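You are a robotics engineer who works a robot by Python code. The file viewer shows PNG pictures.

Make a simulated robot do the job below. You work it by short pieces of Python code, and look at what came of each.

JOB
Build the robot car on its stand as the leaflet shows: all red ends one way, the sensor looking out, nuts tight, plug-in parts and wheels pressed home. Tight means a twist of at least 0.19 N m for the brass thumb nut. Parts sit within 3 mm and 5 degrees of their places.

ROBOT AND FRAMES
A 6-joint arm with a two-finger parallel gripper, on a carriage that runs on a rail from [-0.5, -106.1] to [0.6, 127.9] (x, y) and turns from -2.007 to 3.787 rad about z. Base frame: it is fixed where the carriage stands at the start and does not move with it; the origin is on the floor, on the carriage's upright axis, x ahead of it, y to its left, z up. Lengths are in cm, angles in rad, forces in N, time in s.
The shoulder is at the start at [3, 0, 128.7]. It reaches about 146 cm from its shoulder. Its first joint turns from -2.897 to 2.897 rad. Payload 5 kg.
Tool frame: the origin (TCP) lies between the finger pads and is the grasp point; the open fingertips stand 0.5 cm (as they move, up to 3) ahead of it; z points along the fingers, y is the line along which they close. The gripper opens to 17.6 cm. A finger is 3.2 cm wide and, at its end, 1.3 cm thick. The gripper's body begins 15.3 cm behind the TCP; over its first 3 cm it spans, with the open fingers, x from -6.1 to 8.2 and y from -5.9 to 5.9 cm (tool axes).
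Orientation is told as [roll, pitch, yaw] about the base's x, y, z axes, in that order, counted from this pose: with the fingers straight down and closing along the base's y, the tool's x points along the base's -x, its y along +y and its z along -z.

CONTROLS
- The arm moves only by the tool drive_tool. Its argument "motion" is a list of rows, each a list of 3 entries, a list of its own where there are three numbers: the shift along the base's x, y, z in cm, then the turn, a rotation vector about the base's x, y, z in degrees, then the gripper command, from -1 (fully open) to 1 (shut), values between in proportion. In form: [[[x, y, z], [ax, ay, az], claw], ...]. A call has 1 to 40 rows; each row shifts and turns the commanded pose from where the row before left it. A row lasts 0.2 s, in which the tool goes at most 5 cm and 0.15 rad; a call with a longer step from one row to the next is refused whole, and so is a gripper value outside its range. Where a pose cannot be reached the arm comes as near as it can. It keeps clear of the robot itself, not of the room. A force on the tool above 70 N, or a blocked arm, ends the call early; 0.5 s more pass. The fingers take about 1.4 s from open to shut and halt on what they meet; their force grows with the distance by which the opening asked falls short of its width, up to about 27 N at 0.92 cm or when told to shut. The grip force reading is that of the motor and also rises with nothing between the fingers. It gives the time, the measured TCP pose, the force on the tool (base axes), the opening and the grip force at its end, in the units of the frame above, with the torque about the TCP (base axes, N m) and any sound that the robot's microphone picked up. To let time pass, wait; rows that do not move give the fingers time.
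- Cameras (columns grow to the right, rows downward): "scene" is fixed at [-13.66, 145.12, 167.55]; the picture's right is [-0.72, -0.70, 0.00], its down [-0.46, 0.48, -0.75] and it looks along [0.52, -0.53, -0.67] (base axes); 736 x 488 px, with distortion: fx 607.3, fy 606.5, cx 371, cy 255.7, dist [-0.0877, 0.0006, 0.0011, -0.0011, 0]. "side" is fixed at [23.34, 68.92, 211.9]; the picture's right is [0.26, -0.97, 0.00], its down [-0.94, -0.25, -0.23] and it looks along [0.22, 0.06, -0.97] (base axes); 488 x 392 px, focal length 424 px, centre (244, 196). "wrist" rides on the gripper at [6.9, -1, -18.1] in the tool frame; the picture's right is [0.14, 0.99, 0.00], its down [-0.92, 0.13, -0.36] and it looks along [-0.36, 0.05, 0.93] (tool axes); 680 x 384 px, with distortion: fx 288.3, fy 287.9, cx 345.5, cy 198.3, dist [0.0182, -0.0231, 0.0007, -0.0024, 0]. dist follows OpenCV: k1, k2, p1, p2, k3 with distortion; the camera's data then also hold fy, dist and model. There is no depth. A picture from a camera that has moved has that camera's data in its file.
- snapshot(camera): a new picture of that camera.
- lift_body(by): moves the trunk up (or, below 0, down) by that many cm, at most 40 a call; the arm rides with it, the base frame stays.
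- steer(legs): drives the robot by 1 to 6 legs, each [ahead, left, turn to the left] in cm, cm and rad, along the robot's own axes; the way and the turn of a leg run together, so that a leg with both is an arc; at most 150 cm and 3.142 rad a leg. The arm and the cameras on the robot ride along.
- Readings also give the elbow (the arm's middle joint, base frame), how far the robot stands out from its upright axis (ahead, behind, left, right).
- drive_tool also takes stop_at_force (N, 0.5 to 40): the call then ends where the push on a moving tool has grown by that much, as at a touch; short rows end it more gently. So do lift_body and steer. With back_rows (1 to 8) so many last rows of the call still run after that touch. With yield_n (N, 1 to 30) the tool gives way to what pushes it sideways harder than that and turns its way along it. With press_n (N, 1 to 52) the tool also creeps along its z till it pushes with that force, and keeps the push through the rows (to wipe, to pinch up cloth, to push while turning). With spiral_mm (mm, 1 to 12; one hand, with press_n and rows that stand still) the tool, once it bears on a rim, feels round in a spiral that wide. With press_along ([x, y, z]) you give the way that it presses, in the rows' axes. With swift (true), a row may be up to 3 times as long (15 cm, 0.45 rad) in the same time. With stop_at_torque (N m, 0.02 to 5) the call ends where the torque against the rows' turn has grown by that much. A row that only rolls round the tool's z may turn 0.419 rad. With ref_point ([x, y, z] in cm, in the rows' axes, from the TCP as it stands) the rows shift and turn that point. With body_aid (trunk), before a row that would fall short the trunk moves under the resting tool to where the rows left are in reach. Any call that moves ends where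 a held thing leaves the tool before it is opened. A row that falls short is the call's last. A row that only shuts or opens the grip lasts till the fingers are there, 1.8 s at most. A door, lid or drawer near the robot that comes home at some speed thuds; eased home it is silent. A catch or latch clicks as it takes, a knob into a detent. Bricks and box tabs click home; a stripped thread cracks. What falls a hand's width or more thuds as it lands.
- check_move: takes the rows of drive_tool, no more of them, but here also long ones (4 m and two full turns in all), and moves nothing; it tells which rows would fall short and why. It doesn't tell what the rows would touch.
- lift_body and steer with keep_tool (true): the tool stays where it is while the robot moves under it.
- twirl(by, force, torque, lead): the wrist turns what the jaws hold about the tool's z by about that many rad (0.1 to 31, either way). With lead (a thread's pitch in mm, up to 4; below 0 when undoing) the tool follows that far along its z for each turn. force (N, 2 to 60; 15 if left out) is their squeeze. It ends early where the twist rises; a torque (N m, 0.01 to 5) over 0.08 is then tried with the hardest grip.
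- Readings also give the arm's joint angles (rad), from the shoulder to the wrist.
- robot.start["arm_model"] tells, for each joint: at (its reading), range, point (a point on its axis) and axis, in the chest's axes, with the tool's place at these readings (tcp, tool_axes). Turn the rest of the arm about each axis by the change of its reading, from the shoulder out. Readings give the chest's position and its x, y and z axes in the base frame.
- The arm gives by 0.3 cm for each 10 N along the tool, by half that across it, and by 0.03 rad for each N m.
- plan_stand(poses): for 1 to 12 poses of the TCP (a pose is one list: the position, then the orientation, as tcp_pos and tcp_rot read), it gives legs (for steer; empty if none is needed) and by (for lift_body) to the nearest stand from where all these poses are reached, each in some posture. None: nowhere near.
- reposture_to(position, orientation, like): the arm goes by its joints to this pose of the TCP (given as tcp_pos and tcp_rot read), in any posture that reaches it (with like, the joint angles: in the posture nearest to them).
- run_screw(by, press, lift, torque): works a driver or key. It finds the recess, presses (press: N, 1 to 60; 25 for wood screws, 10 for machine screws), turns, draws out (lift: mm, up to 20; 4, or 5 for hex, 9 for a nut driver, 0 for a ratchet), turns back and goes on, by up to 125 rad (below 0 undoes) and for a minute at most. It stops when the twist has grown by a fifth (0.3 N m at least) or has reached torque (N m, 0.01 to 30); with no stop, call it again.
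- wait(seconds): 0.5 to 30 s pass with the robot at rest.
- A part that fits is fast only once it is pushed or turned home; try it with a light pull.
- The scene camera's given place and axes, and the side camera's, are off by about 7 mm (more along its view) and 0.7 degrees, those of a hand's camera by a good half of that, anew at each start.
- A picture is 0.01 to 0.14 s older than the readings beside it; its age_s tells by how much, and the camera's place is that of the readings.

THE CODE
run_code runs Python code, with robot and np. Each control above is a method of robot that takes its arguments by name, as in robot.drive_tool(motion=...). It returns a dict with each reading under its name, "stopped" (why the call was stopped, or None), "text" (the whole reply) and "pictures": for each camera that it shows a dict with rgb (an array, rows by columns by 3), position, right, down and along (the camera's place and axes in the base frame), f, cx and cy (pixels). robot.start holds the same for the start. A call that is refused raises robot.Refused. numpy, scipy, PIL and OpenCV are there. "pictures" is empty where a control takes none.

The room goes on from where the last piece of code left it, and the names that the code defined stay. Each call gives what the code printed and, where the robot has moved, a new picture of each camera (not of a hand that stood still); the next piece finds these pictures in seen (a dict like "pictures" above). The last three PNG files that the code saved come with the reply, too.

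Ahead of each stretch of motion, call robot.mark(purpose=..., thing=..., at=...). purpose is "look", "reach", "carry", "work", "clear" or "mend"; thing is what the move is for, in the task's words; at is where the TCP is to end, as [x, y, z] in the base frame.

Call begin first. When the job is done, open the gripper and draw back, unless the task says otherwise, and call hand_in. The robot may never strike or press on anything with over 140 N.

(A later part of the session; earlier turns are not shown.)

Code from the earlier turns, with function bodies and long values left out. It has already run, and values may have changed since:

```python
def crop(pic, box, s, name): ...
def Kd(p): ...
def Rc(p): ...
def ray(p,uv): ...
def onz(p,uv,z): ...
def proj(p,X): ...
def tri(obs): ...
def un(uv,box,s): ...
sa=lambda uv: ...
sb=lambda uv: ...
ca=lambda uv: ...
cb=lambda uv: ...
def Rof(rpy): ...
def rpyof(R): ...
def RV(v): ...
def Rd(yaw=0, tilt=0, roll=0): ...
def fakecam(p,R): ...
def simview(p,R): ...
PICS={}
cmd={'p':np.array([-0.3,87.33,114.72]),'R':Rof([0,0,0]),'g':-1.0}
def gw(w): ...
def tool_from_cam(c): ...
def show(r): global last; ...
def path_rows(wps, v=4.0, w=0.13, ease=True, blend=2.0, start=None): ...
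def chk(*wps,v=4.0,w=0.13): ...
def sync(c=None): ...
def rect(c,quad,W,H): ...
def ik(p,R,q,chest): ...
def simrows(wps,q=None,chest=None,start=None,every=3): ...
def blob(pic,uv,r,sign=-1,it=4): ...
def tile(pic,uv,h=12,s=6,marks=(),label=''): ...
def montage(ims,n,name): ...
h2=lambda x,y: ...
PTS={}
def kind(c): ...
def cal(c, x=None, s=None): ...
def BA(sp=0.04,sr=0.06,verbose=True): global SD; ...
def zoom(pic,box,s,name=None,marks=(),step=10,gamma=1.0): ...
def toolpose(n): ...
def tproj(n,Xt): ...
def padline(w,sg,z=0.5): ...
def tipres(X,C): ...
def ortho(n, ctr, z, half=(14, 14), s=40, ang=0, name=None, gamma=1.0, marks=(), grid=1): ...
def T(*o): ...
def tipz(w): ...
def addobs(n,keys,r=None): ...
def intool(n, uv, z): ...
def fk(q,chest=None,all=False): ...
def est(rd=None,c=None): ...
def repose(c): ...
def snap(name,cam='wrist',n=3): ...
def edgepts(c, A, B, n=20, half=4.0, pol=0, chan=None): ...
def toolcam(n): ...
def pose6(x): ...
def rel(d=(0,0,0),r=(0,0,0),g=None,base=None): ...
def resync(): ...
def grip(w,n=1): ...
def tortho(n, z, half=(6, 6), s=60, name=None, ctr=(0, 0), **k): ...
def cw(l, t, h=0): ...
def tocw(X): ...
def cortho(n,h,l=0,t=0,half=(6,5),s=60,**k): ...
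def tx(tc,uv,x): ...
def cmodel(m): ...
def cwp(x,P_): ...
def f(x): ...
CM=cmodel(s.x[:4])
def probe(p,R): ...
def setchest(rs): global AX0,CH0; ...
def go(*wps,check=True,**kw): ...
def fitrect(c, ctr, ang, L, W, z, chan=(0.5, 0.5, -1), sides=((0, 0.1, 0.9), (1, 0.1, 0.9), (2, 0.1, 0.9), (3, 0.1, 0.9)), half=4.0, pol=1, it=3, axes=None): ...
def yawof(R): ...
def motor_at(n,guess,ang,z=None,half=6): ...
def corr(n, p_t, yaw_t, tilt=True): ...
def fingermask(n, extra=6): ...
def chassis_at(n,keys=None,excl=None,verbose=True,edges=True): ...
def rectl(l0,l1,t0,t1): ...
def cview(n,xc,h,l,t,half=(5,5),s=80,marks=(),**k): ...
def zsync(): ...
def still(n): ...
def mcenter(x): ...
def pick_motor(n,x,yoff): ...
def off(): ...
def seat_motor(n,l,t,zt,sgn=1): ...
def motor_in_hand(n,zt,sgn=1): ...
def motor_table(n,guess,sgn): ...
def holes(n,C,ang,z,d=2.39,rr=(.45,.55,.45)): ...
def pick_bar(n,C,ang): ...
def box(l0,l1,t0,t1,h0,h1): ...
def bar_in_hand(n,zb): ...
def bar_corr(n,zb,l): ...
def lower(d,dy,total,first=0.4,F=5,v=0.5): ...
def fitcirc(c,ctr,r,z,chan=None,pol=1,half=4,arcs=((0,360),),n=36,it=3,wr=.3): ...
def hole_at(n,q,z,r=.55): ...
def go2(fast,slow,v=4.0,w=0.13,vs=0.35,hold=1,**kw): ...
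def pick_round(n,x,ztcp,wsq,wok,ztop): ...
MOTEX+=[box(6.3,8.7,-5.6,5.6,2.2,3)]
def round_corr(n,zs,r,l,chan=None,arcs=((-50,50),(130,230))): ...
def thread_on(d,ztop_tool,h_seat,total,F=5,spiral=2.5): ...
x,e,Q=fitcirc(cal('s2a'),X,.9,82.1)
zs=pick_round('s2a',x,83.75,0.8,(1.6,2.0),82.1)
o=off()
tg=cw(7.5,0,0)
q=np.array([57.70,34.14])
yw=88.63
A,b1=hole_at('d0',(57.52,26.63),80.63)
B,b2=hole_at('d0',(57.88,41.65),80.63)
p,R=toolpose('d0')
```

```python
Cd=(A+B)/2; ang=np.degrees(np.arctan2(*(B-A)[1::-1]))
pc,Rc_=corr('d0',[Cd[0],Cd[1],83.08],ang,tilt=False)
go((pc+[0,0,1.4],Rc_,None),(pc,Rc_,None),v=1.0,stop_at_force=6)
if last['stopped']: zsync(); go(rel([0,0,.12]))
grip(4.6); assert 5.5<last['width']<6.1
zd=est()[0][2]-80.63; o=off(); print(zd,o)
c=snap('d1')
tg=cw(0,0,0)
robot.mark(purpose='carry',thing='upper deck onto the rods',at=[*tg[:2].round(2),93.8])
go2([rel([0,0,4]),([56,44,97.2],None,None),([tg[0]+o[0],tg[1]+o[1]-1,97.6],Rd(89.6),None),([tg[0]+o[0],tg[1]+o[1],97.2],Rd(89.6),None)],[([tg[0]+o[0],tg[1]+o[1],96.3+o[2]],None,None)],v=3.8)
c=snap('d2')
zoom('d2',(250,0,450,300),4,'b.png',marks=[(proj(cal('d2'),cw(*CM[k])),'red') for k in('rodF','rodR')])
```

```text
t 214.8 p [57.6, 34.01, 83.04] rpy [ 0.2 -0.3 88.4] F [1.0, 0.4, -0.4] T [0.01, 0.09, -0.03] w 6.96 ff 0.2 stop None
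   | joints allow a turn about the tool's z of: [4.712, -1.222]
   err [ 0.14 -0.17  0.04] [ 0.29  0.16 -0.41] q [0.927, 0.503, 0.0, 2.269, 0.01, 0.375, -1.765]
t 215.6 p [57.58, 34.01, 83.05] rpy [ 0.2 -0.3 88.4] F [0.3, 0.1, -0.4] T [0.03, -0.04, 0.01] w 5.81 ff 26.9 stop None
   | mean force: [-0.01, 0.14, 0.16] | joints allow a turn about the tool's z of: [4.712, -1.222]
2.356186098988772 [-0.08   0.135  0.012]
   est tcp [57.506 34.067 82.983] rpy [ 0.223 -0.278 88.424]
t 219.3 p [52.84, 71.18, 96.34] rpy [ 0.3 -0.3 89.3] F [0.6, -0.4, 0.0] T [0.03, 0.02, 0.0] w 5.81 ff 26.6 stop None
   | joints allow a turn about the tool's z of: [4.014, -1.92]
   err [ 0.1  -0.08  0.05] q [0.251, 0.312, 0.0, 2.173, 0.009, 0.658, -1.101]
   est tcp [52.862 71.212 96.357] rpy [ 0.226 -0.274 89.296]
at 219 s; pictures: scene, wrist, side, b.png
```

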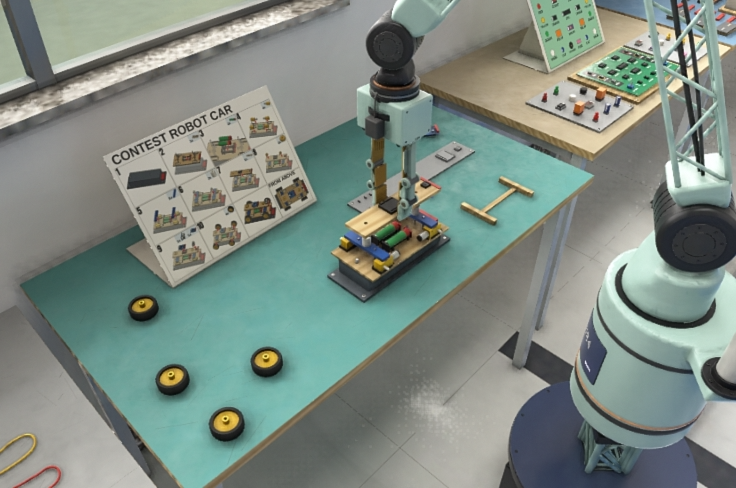

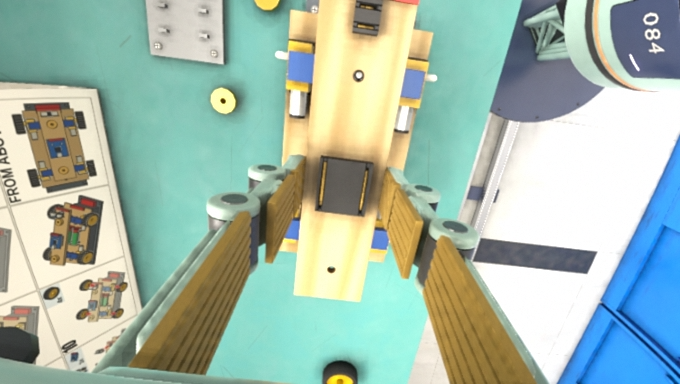

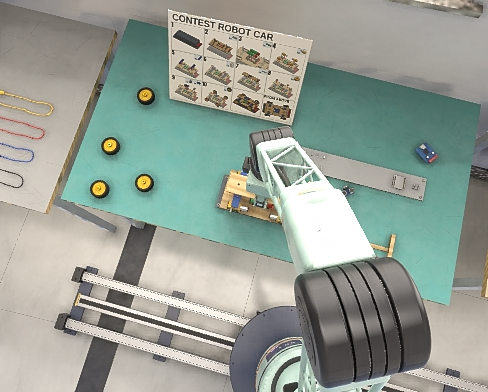

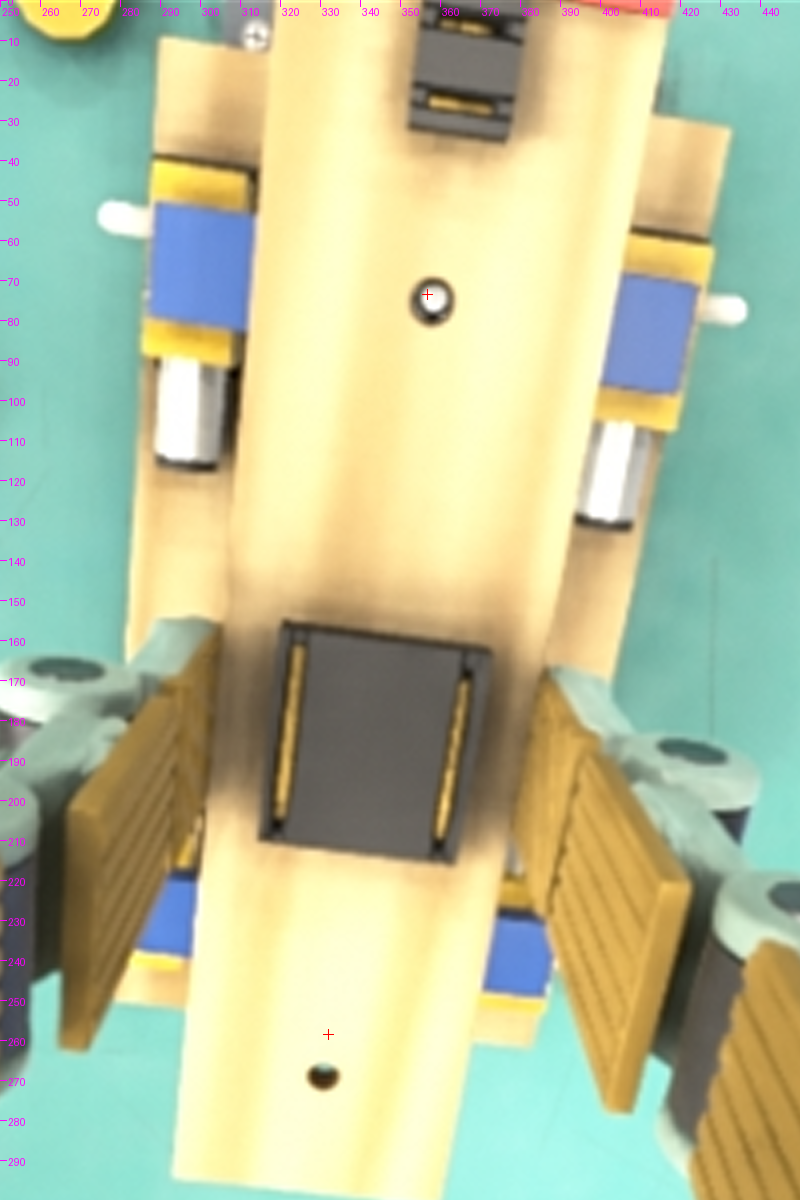

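```python
p,R=toolpose('d2'); zq=(p+R@[7.5,0,zd])[2]; zr=(p+R@[-7.5,0,zd])[2]
x1,e,Q=fitcirc(cal('d2'),onz(cal('d2'),(358,75),zq),.37,zq,pol=-1,half=1.8); x2,e2,Q2=fitcirc(cal('d2'),onz(cal('d2'),(330.6,268.7),zr),.37,zr,pol=-1,half=1.8)
rf=onz(cal('d2'),blob(PICS['d2'],(358.3,74.5),3.6,1),92.63)
DQ=np.array([p+R@[a,b,zd] for a in(-10.6,12.6) for b in(-3,3)])
xc=chassis_at('d2',keys=[],excl=MOTEX+[DQ]); print(x1,x2,rf,cwp(xc,[7.5,0,0]),cwp(xc,[-7.5,0,0]))
print('deck angle',np.degrees(np.arctan2(x1[1]-x2[1],x1[0]-x2[0])),np.hypot(*(x1-x2)[:2]))
```

```text
chassis [ 52.786  71.157 -90.601] [] 17 rms 0.32
[52.768 63.774  0.359] [52.936 78.744  0.304] [52.695 63.694 92.63 ] [[52.708 63.657 85.4  ]] [[52.865 78.656 85.4  ]]
deck angle -90.64459955606887 14.971004795897361
at 219 s; pictures: none, as the robot has not moved
```

```python
h=thread_on([-0.04,-0.05,0],zd,5.85,3.4,spiral=2)
c=snap('d3'); zoom('d3',(250,0,450,300),3,'b.png')
s=snap('sc8','scene',3); zoom('sc8',(320,175,460,300),8,'a.png')
```

```text
t 221.1 p [52.66, 71.22, 94.81] rpy [ 0.1 -0.1 89.3] F [-0.1, -3.8, 0.0] T [-0.02, 0.0, 0.03] w 5.81 ff 27.1 stop stopped in row 6: the force on the tool changed by as much as was asked; the commanded pose now lies on the row's line, as far along as the tool got
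   | joints allow a turn about the tool's z of: [4.014, -1.92] | stopped in row 6: the force on the tool changed by as much as was asked; the commanded pose now lies on the row's line, as far along as the tool got
   err [-0.06 -0.01  1.9 ] [ 0.12  0.06 -0.33] q [0.248, 0.332, 0.0, 2.189, 0.003, 0.623, -1.094]
   top over chassis 7.0
t 225.5 p [52.88, 71.08, 93.74] rpy [ 0.1 -0.2 89.1] F [-0.4, -0.3, -0.3] T [0.0, -0.02, -0.02] w 5.81 ff 26.7 stop stopped in row 3: it sank and bears again, or is held from two sides; the commanded pose is now the measured one
   | mean force: [-0.34, -2.47, 3.18] | joints allow a turn about the tool's z of: [4.014, -1.92] | the tool went since the first touch: [0.07, -0.04, -0.85] | stopped in row 3: it sank and bears again, or is held from two sides; the commanded pose is now the measured one
   top over chassis 5.99
   est tcp [52.83  71.161 93.747] rpy [ 0.054 -0.164 89.118]
at 226 s; pictures: scene, wrist, side, b.png, a.png
```

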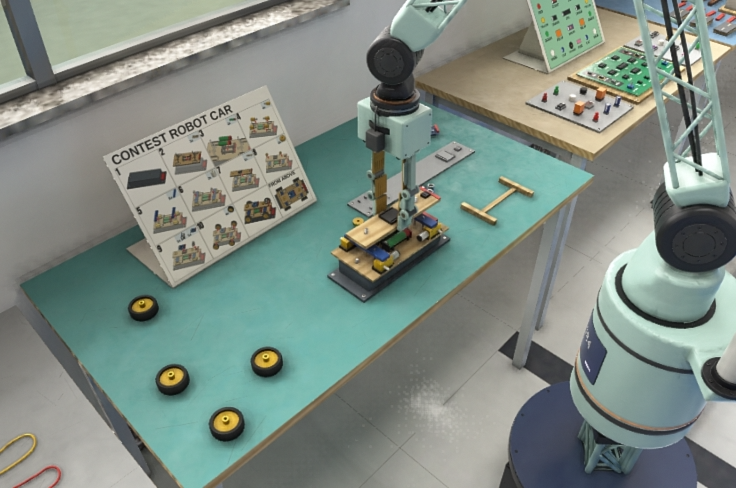

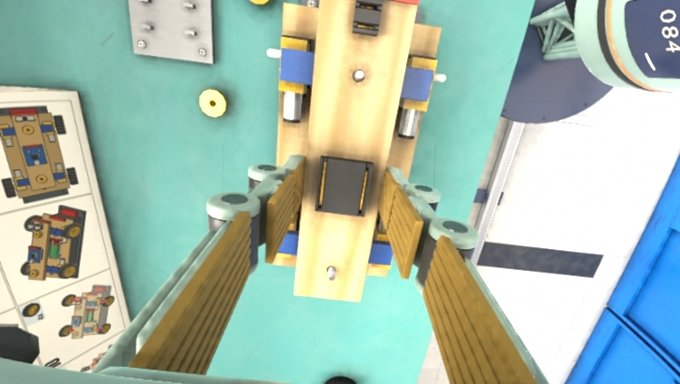

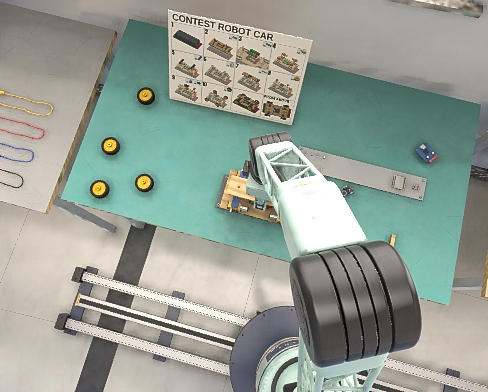

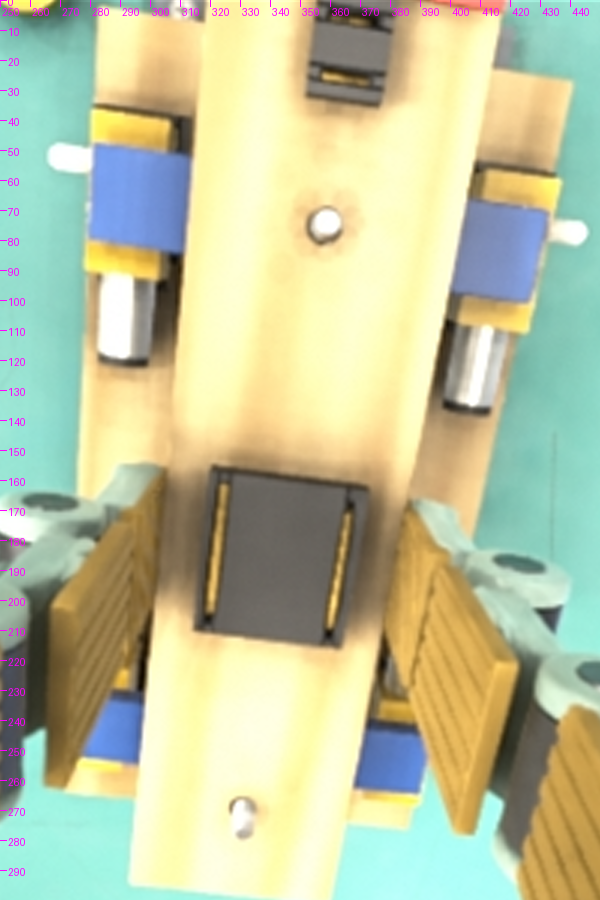

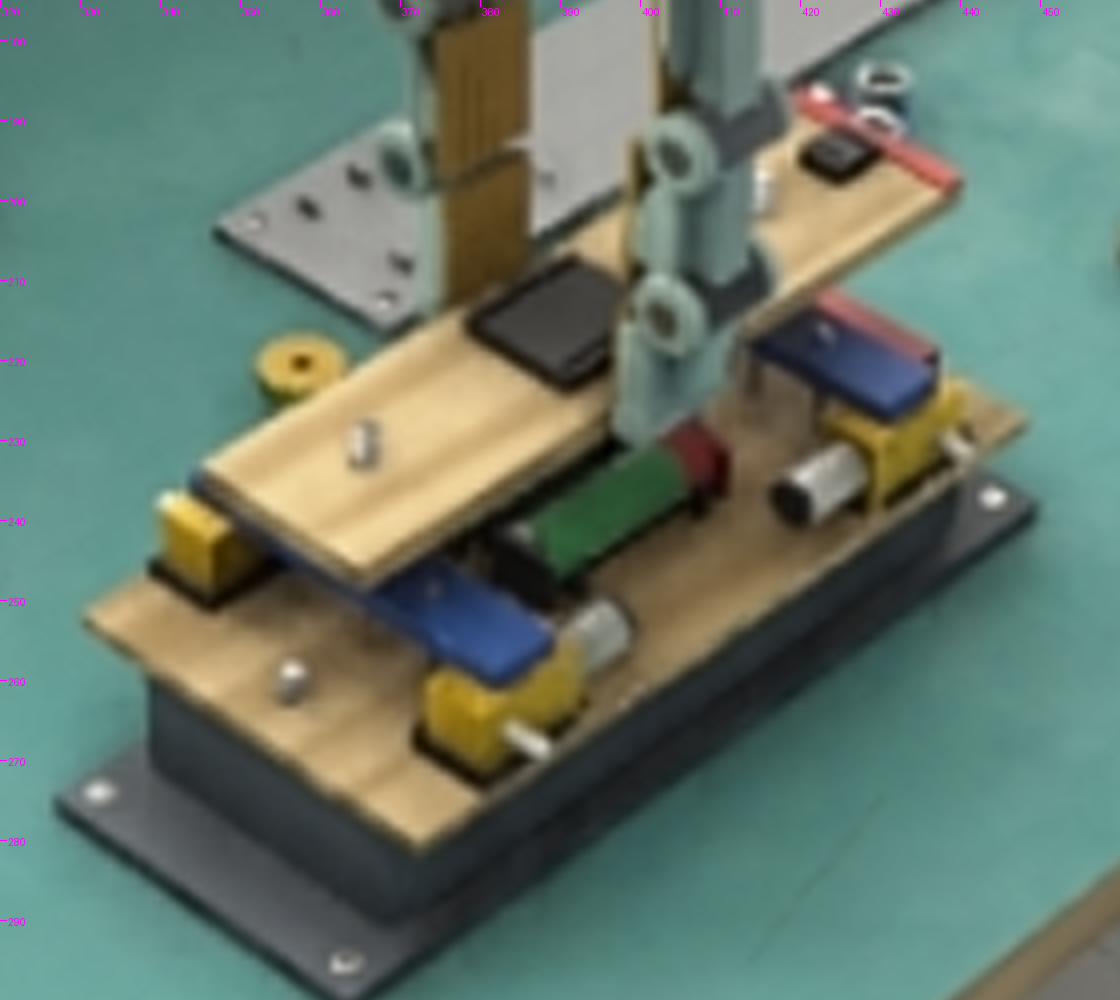

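```python
TZ=79.9
robot.mark(purpose='clear',thing='upper deck',at=[52.9,71.1,97])
grip(7.2)
q=PTS['nut1'][:2]; yw=180
robot.mark(purpose='reach',thing='first brass thumb nut',at=[*q.round(2),83.3])
go(rel([0,0,3.2]),([62,69.5,97.3],Rd(125),gw(5)),([66.4,67.8,91],Rd(172),gw(4)),([*q,85.8],Rd(yw),gw(4)),v=3.5,hold=1)
c=snap('n1a')
X,b=hole_at('n1a',q,81.2); x,e,Q=fitcirc(cal('n1a'),X,1.25,81.2,chan=(.5,.5,-1)); print(X,x,e)
zoom('n1a',(310,140,380,210),12,'b.png',marks=[(b,'red')],gamma=1.5)
s=snap('sc9','scene',3); zoom('sc9',(330,170,460,260),9,'a.png')
```

```text
t 226.4 p [52.89, 71.09, 93.74] rpy [ 0.1 -0.2 89.1] F [0.2, 0.0, -0.1] T [0.0, 0.03, 0.0] w 7.19 ff 0.1 stop None
   | mean force: [0.1, 0.01, 0.01] | joints allow a turn about the tool's z of: [4.014, -1.92]
t 230.3 p [66.39, 68.06, 85.72] rpy [  -0.2    0.2 -179.7] F [0.7, 0.5, 0.6] T [0.05, -0.05, 0.01] w 3.91 ff 0.0 stop None
   | joints allow a turn about the tool's z of: [5.76, -0.175]
   err [-0.03  0.31 -0.08] [ 0.17 -0.17  0.32] q [0.382, 0.564, 0.0, 2.009, 0.002, 0.565, -2.817]
   est tcp [66.479 67.961 85.728] rpy [  -0.138    0.175 -179.601]
[66.504 67.773 81.2  ] [66.492 67.795  1.284] 0.18
at 230 s; pictures: scene, wrist, side, b.png, a.png
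```

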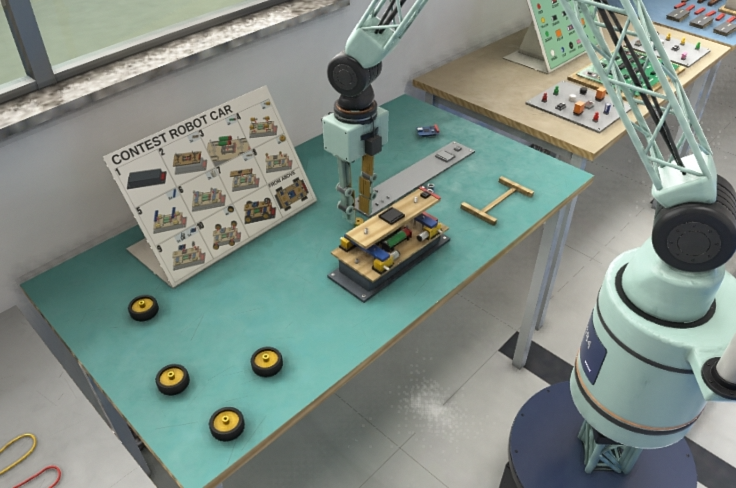

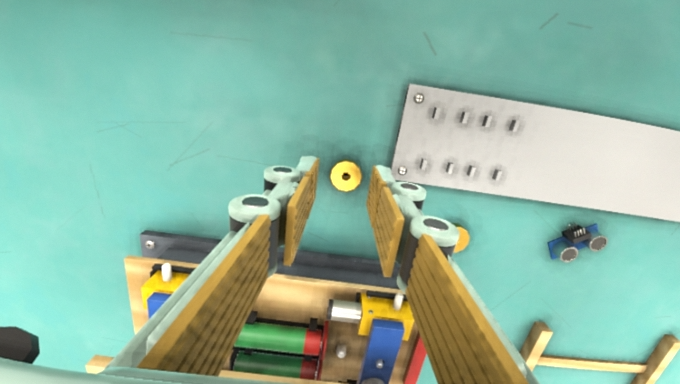

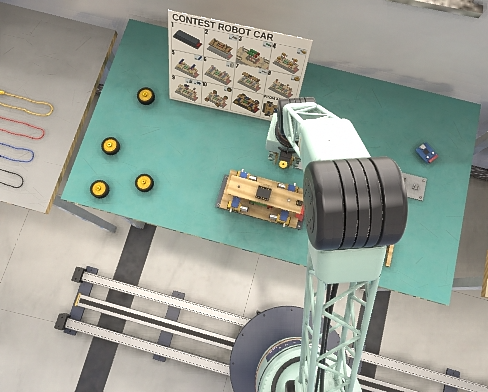

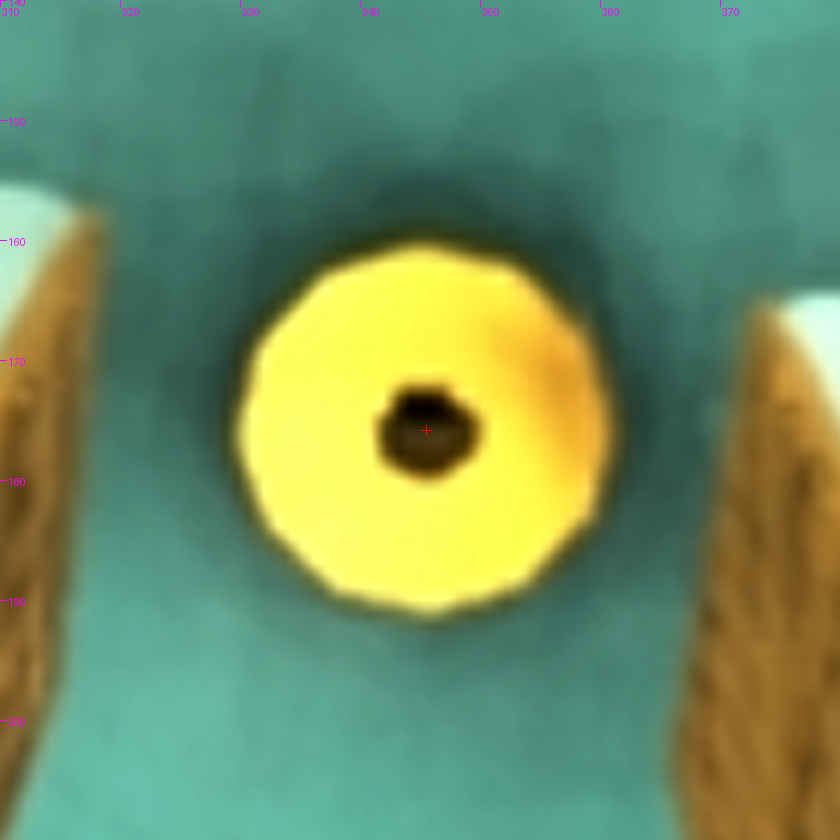

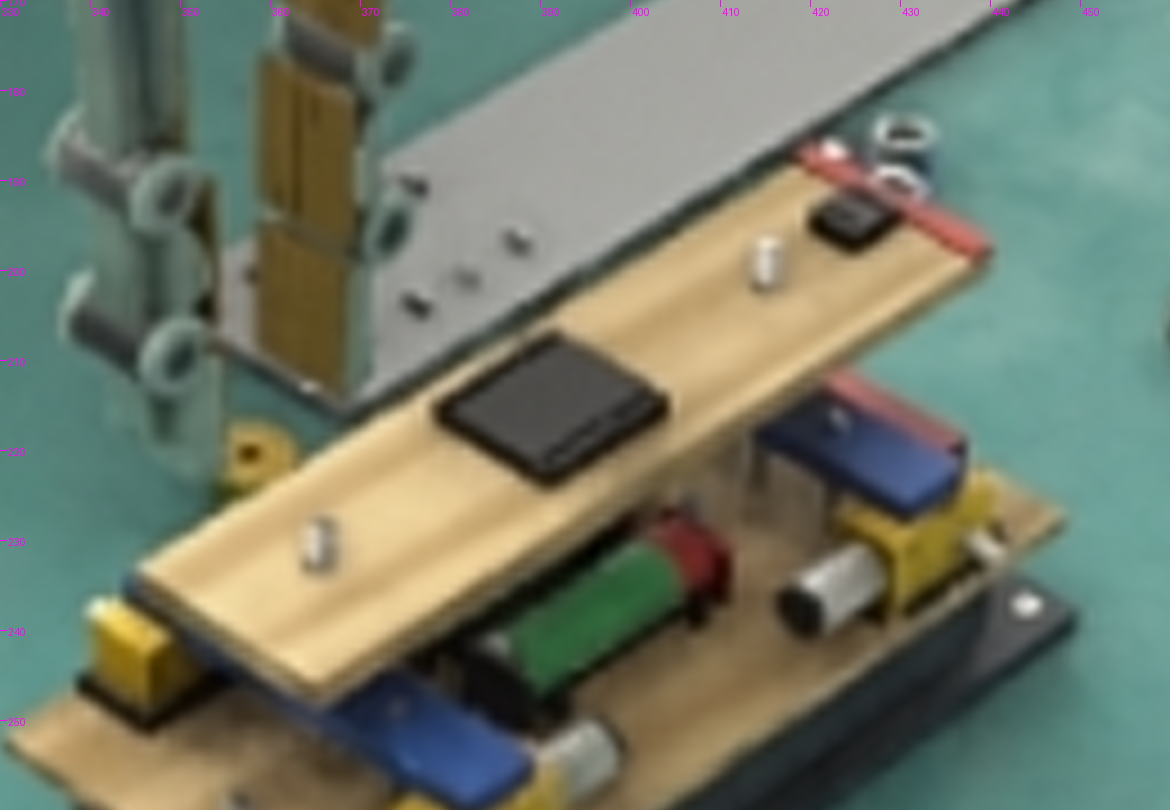

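```python
pc,Rc_=corr('n1a',[x[0],x[1],83.5],173.4,tilt=False)
go((pc+[0,0,1.0],Rc_,None),(pc,Rc_,None),v=1.0)
grip(1.4); assert 2.3<last['width']<2.8
zn=est()[0][2]-81.2; o=off(); print(zn,o)
CA=-90.5
tg=cw(-7.5,0,0)
robot.mark(purpose='carry',thing='first nut onto the rear thread',at=[*tg[:2].round(2),96.1])
go2([rel([0,0,7]),([62,72,97.5],Rd(182),None),([tg[0]+o[0],tg[1]+o[1],97.8],Rd(190),None)],[([tg[0]+o[0],tg[1]+o[1],96.75+o[2]],None,None)],v=3.5)
c=snap('n1b')
zoom('n1b',(290,110,400,230),6,'b.png',marks=[(proj(cal('n1b'),[cw(-7.5,0,6),cw(-7.5,0,7.23)]),'red')])
```

```text
t 231.6 p [66.52, 67.66, 83.63] rpy [ -0.1   0.2 173.5] F [0.0, -0.5, -0.4] T [-0.01, 0.01, 0.0] w 3.91 ff 0.0 stop None
   | joints allow a turn about the tool's z of: [5.585, -0.175]
   err [0.09 0.07 0.06] [ 0.04 -0.18  0.49] q [0.386, 0.59, 0.0, 2.021, 0.002, 0.529, -2.7]
t 232.1 p [66.53, 67.66, 83.62] rpy [ -0.1   0.1 173.1] F [0.0, -0.5, -0.1] T [0.01, 0.04, -0.02] w 2.62 ff 26.0 stop None
   | mean force: [0.25, -0.19, 0.32] | joints allow a turn about the tool's z of: [5.585, -0.175]
2.4193310796397043 [-0.045 -0.079 -0.048]
t 235.2 p [52.9, 78.64, 96.57] rpy [  -0.3    0.1 -169.8] F [0.2, 0.4, -1.2] T [-0.03, 0.0, 0.02] w 2.62 ff 26.2 stop None
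   | joints allow a turn about the tool's z of: [5.76, -0.175]
   err [ 0.03  0.08 -0.01] q [0.14, 0.349, 0.0, 2.096, 0.007, 0.693, -2.749]
   est tcp [52.9   78.662 96.678] rpy [  -0.306    0.063 -169.808]
at 235 s; pictures: scene, wrist, side, b.png
```

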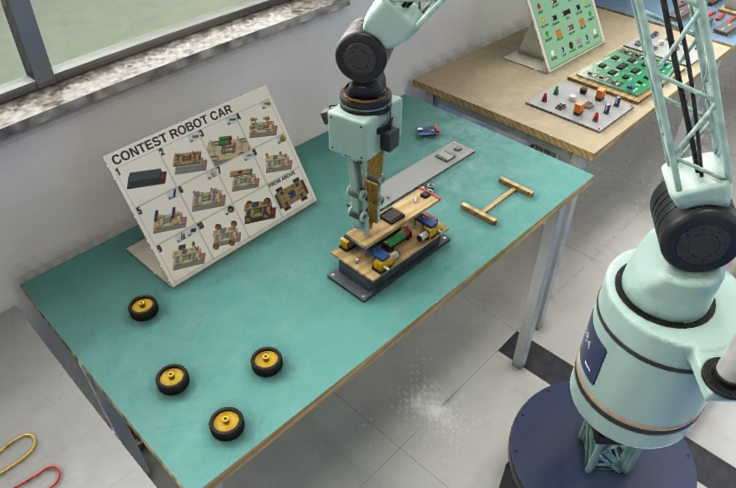

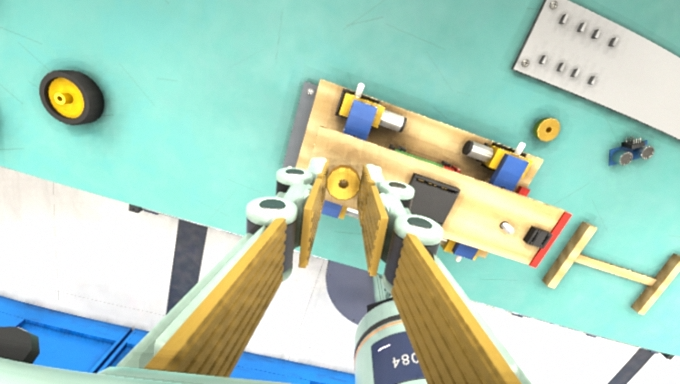

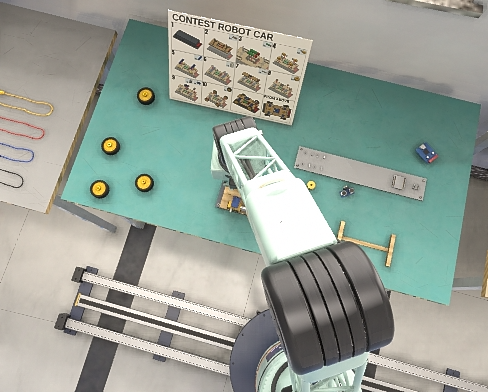

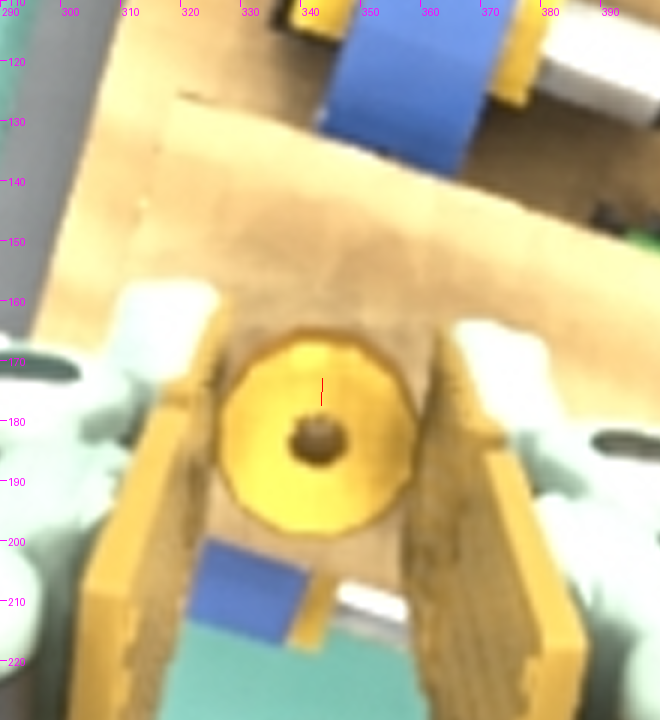

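```python
DECKEX=box(-10.6,12.7,-3,3,5.2,6.2); MOTEX+=[DECKEX]
def nut_corr(n,zn,l):
    p,R=toolpose(n); q=p+R@[0,0,zn]
    x,e,Q=fitcirc(cal(n),q,.36,q[2],pol=-1,half=2.5,wr=.05); xc=chassis_at(n,keys=[],excl=MOTEX)
    xb=np.r_[x[:2],q[2]]+R@[0,0,1.3]
    d=np.r_[cwp(xc,[l,0,0])[0][:2]-xb[:2],0]; print('   held',x,e,'in tool',R.T@(np.r_[x[:2],q[2]]-p),'corr',d,'gap',xb[2]-92.63); return d
d=nut_corr('n1b',zn,-7.5)
assert np.abs(d).max()<.3
lower(d*0.7,0,1.4,first=0.1,F=3,v=0.2); print('nut bottom over rod top',est()[0][2]-zn-1.3-92.63)
c=snap('n1c'); d=nut_corr('n1c',zn,-7.5); zoom('n1c',(310,150,380,220),7,'b.png')
```

```text
chassis [ 52.841  71.197 -90.598] [] 15 rms 0.31
   held [52.95  78.675  0.349] 0.19 in tool [0.049 0.01  2.419] corr [-0.032  0.015  0.   ] gap 0.32919922661308476
t 237.6 p [52.84, 78.63, 95.62] rpy [  -0.3    0.2 -169.8] F [0.6, -0.7, -0.4] T [0.04, 0.0, 0.0] w 2.62 ff 26.5 stop stopped in row 9: the force on the tool changed by as much as was asked; the commanded pose now lies on the row's line, as far along as the tool got
   | joints allow a turn about the tool's z of: [5.76, -0.175] | stopped in row 9: the force on the tool changed by as much as was asked; the commanded pose now lies on the row's line, as far along as the tool got
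   err [0.   0.06 0.32] [ 0.31 -0.12  0.18] q [0.14, 0.363, 0.0, 2.107, 0.007, 0.668, -2.751]
nut bottom over rod top -0.780395957564167
   est tcp [52.847 78.642 95.533] rpy [  -0.316    0.093 -169.739]
   chassis [ 52.841  71.214 -90.371] [] 15 rms 0.22
   held [52.941 78.667  0.379] 0.21 in tool [0.093 0.006 2.419] corr [-0.053  0.039  0.   ] gap -0.8166558091615315
at 238 s; pictures: scene, wrist, side, b.png
```

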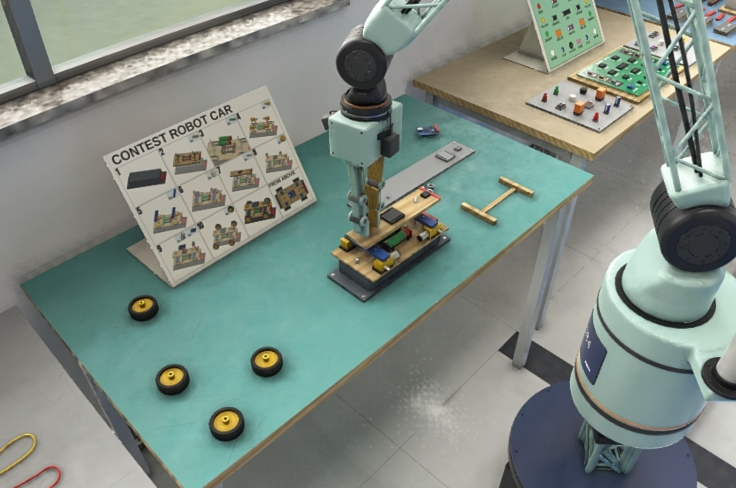

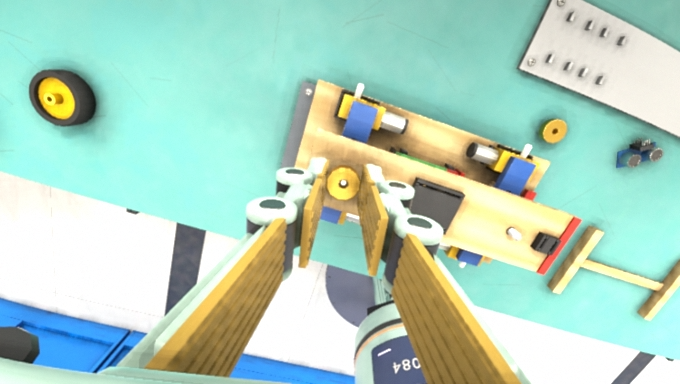

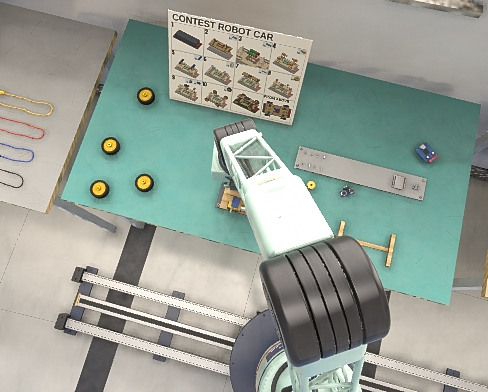

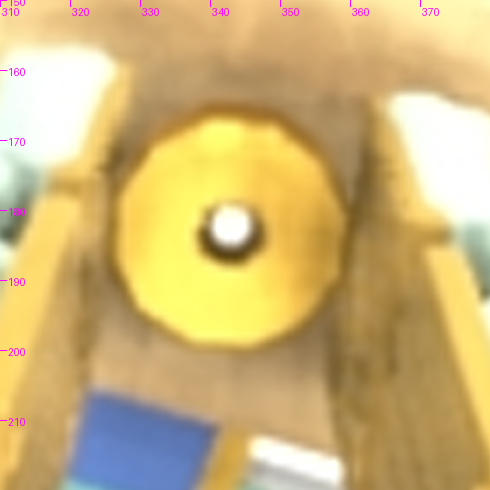

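```python
robot.mark(purpose='work',thing='screw the first nut down',at=[*tg[:2].round(2),95.1])
def roll_rows(deg,step=18):
    n=int(np.ceil(abs(deg)/step)); z=cmd['R'][:,2]
    return [[[0,0,0],(z*deg/n).tolist(),cmd['g']]]*n
z0=est()[0][2]
r=show(robot.drive_tool(motion=still(2)+roll_rows(300),press_n=3,stop_at_torque=0.15)); resync()
print('sank',z0-est()[0][2],r['joint angles'])
c=snap('n1d'); zoom('n1d',(310,150,380,220),7,'b.png')
```

```text
t 243.4 p [52.84, 78.7, 95.55] rpy [  -0.2   -0.2 -110. ] F [1.2, -0.5, 3.9] T [0.0, 0.01, -0.02] w 2.62 ff 26.6 stop None
   | joints allow a turn about the tool's z of: [0.524, -5.411]
sank 0.09277549546126806 [0.138, 0.368, 0.0, 2.101, 0.002, 0.679, 2.496]
   est tcp [52.854 78.654 95.484] rpy [  -0.255   -0.234 -110.026]
at 243 s; pictures: scene, wrist, side, b.png
```

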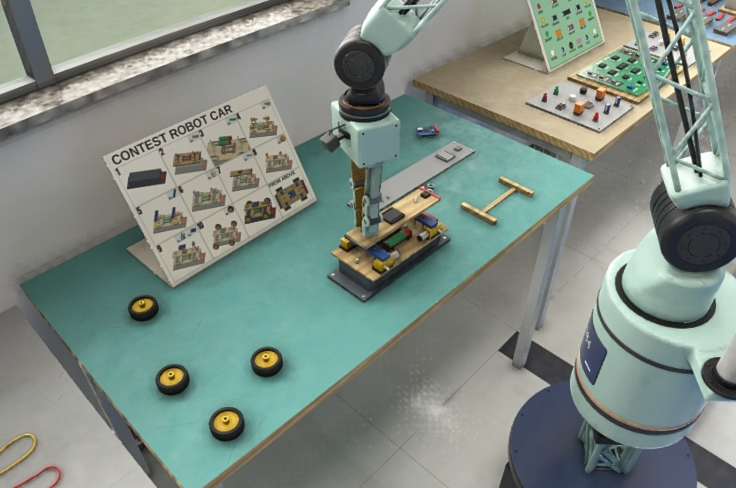

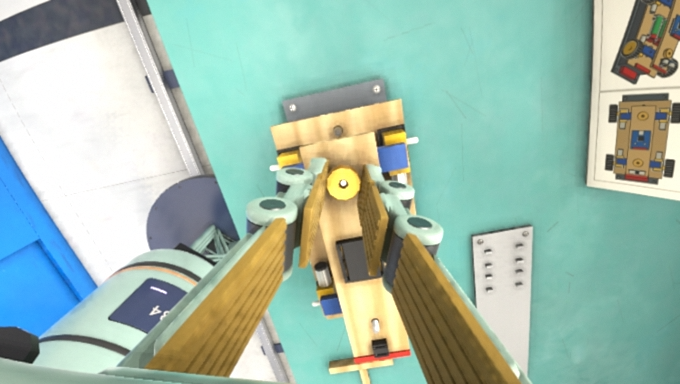

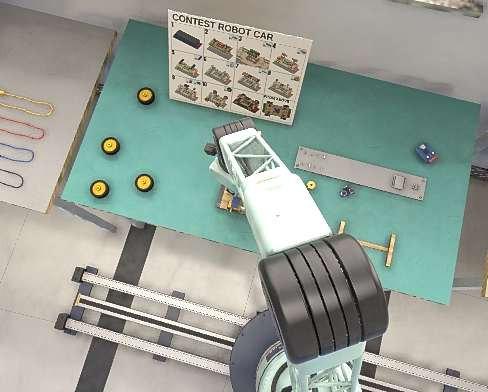

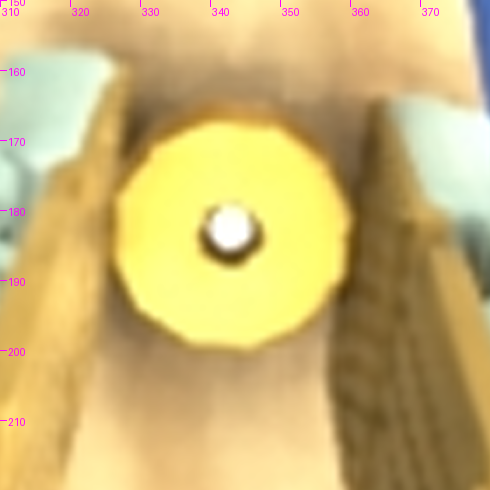

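```python
r=show(robot.twirl(by=31,force=15,torque=0.25,lead=1.0)); print(r['text']); resync()
cmd['g']=gw(r['width'])
c=snap('n1e'); zoom('n1e',(300,140,390,230),6,'b.png')
s=snap('sc10','scene',3); zoom('sc10',(325,195,405,275),10,'a.png')
```

```text
t 308.4 p [52.89, 78.68, 95.33] rpy [   0.2   -0.6 -120.4] F [-0.3, -0.2, -0.7] T [-0.04, 0.03, 0.03] w 3.88 ff 0.0 stop None
   | mean force: [-0.05, 0.04, 0.1] | fingers rolled: 19.024 | strokes: 7
time: 308.4
tcp_pos: [52.89, 78.68, 95.33]
tcp_rot: [0.003, -0.01, -2.102]
contact_force: [-0.3, -0.2, -0.7]
mean force: [-0.05, 0.04, 0.1]
wrist_torque: [-0.04, 0.03, 0.03]
width: 3.88
finger_force: 0.0
joint angles: [0.133, 0.37, 0.0, 2.103, -0.012, 0.677, 2.693]
elbow: [25.71, 61.07, 162.65]
trunk travel left (down, up): [-0.4, 34.6]
robot x, y, heading: [0.41, 43.81, 0.717]
stands out: [80.7, 124.1, 89.4, 138.9]
chest position: [0.17, 43.76, 103.62]
chest axes: [[0.7548, 0.6559, 0.0], [-0.6559, 0.7548, 0.0], [0.0, 0.0, 1.0]]
fingers rolled: 19.024
strokes: 7
   est tcp [52.811 78.595 95.248] rpy [   0.166   -0.598 -120.396]
at 308 s; pictures: scene, wrist, side, b.png, a.png
```

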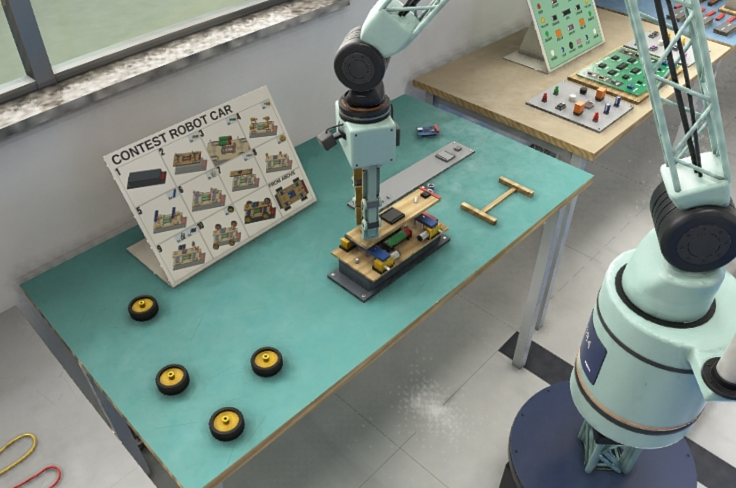

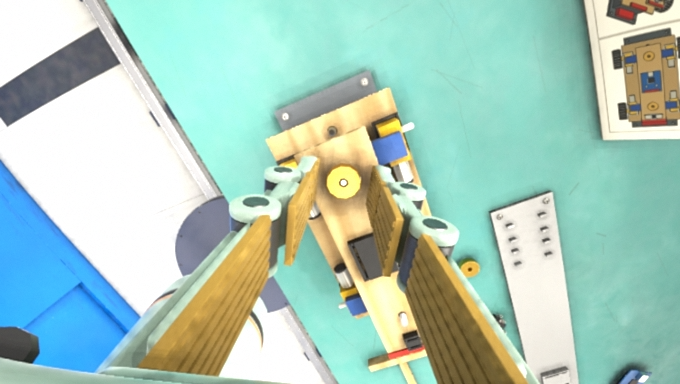

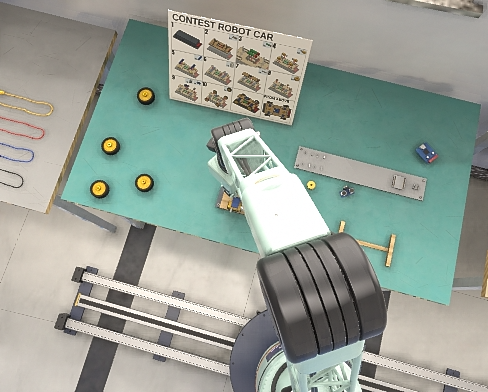

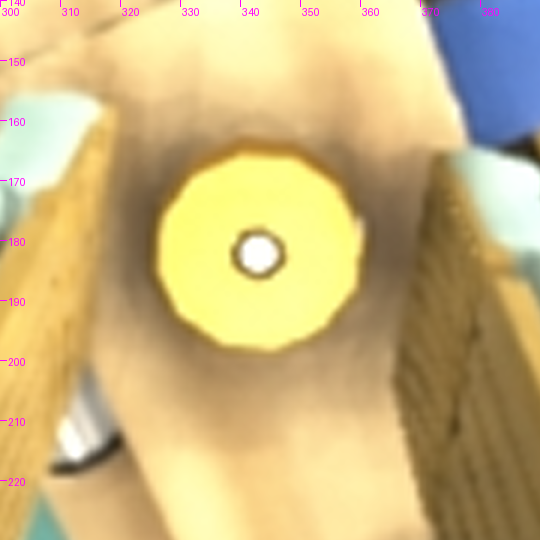

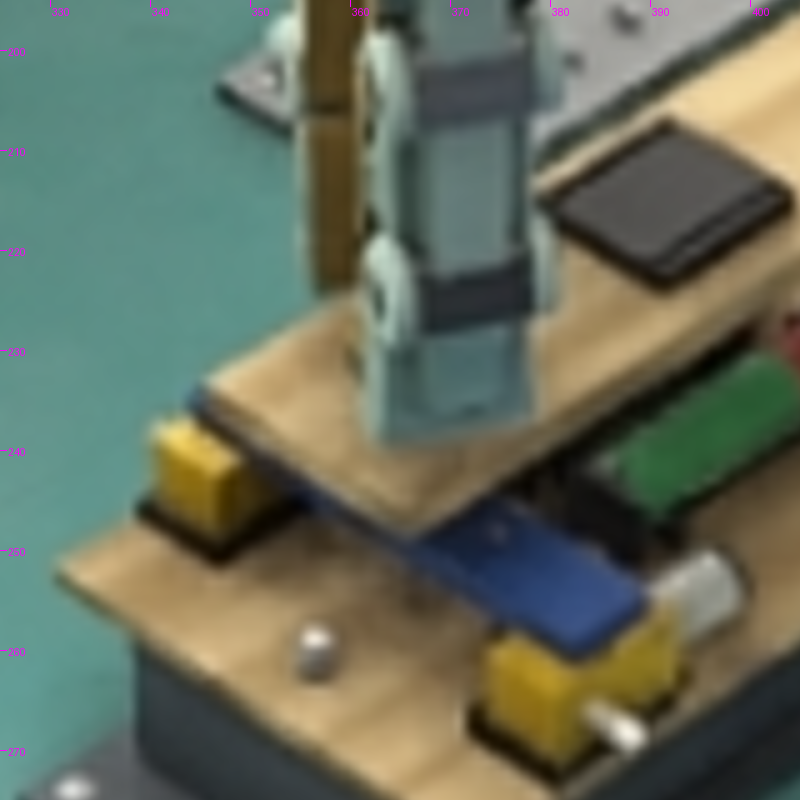

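```python
print({k:v for k,v in r.items() if k not in('text','pictures')})
r=show(robot.twirl(by=12,force=15,torque=0.25,lead=1.0)); resync(); print(r['joint angles'])
cmd['g']=gw(r['width'])
c=snap('n1f'); zoom('n1f',(300,140,390,230),6,'b.png')
```

```text
{'stopped': None, 'time': 308.4, 'tcp_pos': [52.89, 78.68, 95.33], 'tcp_rot': [0.003, -0.01, -2.102], 'contact_force': [-0.3, -0.2, -0.7], 'mean force': [-0.05, 0.04, 0.1], 'wrist_torque': [-0.04, 0.03, 0.03], 'width': 3.88, 'finger_force': 0.0, 'joint angles': [0.133, 0.37, 0.0, 2.103, -0.012, 0.677, 2.693], 'elbow': [25.71, 61.07, 162.65], 'trunk travel left (down, up)': [-0.4, 34.6], 'robot x, y, heading': [0.41, 43.81, 0.717], 'stands out': [80.7, 124.1, 89.4, 138.9], 'chest position': [0.17, 43.76, 103.62], 'chest axes': [[0.7548, 0.6559, 0.0], [-0.6559, 0.7548, 0.0], [0.0, 0.0, 1.0]], 'fingers rolled': 19.024, 'strokes': 7}
t 329.9 p [52.75, 78.62, 95.13] rpy [ -0.6  -0.1 -18.4] F [0.1, -0.6, 0.8] T [0.0, -0.01, 0.02] w 3.91 ff 0.0 stop the twist at the wrist rose to the torque asked for
   | mean force: [-0.14, -0.08, -0.19] | fingers rolled: 2.077 | strokes: 3 | stopped: the twist at the wrist rose to the torque asked for
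[0.133, 0.372, 0.0, 2.103, -0.014, 0.675, 0.916]
   est tcp [52.848 78.593 95.143] rpy [ -0.674  -0.132 -18.443]
at 330 s; pictures: scene, wrist, side, b.png
```

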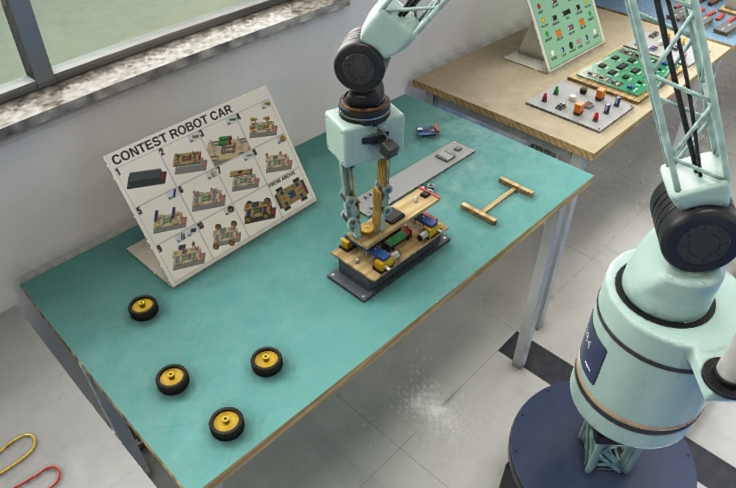

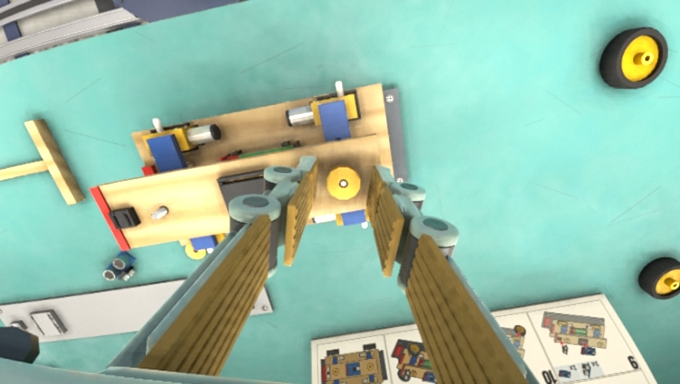

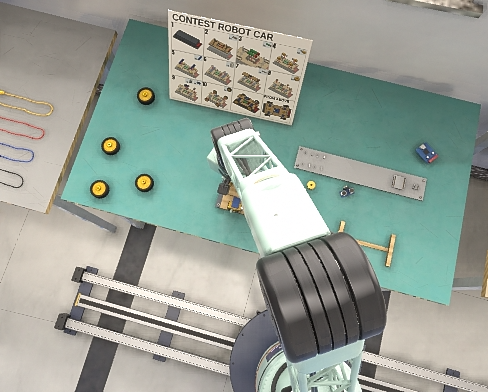

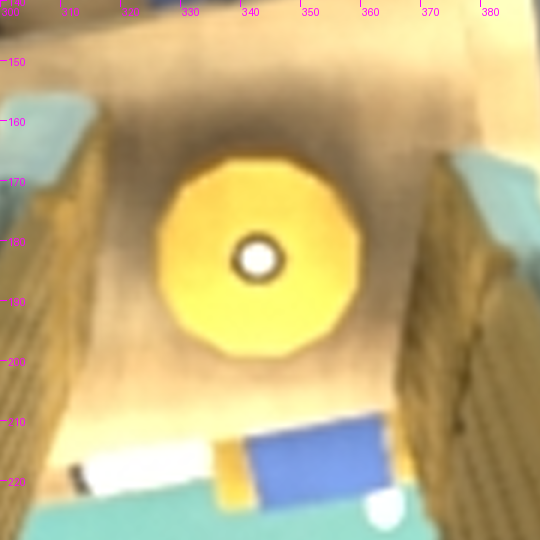

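```python
xcs={n:chassis_at(n,keys=[],excl=MOTEX) for n in('d3','n1c','n1f','n1d')}
ims=[cview(n,xcs[n],6.0,10,0,(3.5,2.5),100,gamma=.6) for n in('d3','n1c','n1f','n1d')]
montage(ims,2,'a.png')
for n in xcs: print(n,tocw(cal(n)['position']))
```

```text
chassis [ 52.823  71.163 -90.591] [] 20 rms 0.33
   chassis [ 52.841  71.214 -90.371] [] 15 rms 0.22
   chassis [ 52.839  71.099 -90.193] [] 13 rms 0.17
   chassis [ 52.789  71.14  -90.404] [] 4 rms 0.5
d3 [ 6.794  0.682 26.117]
n1c [-9.371  6.437 27.937]
n1f [-9.061 -6.684 27.524]
n1d [-14.168   1.627  27.848]
at 330 s; pictures: a.png
```

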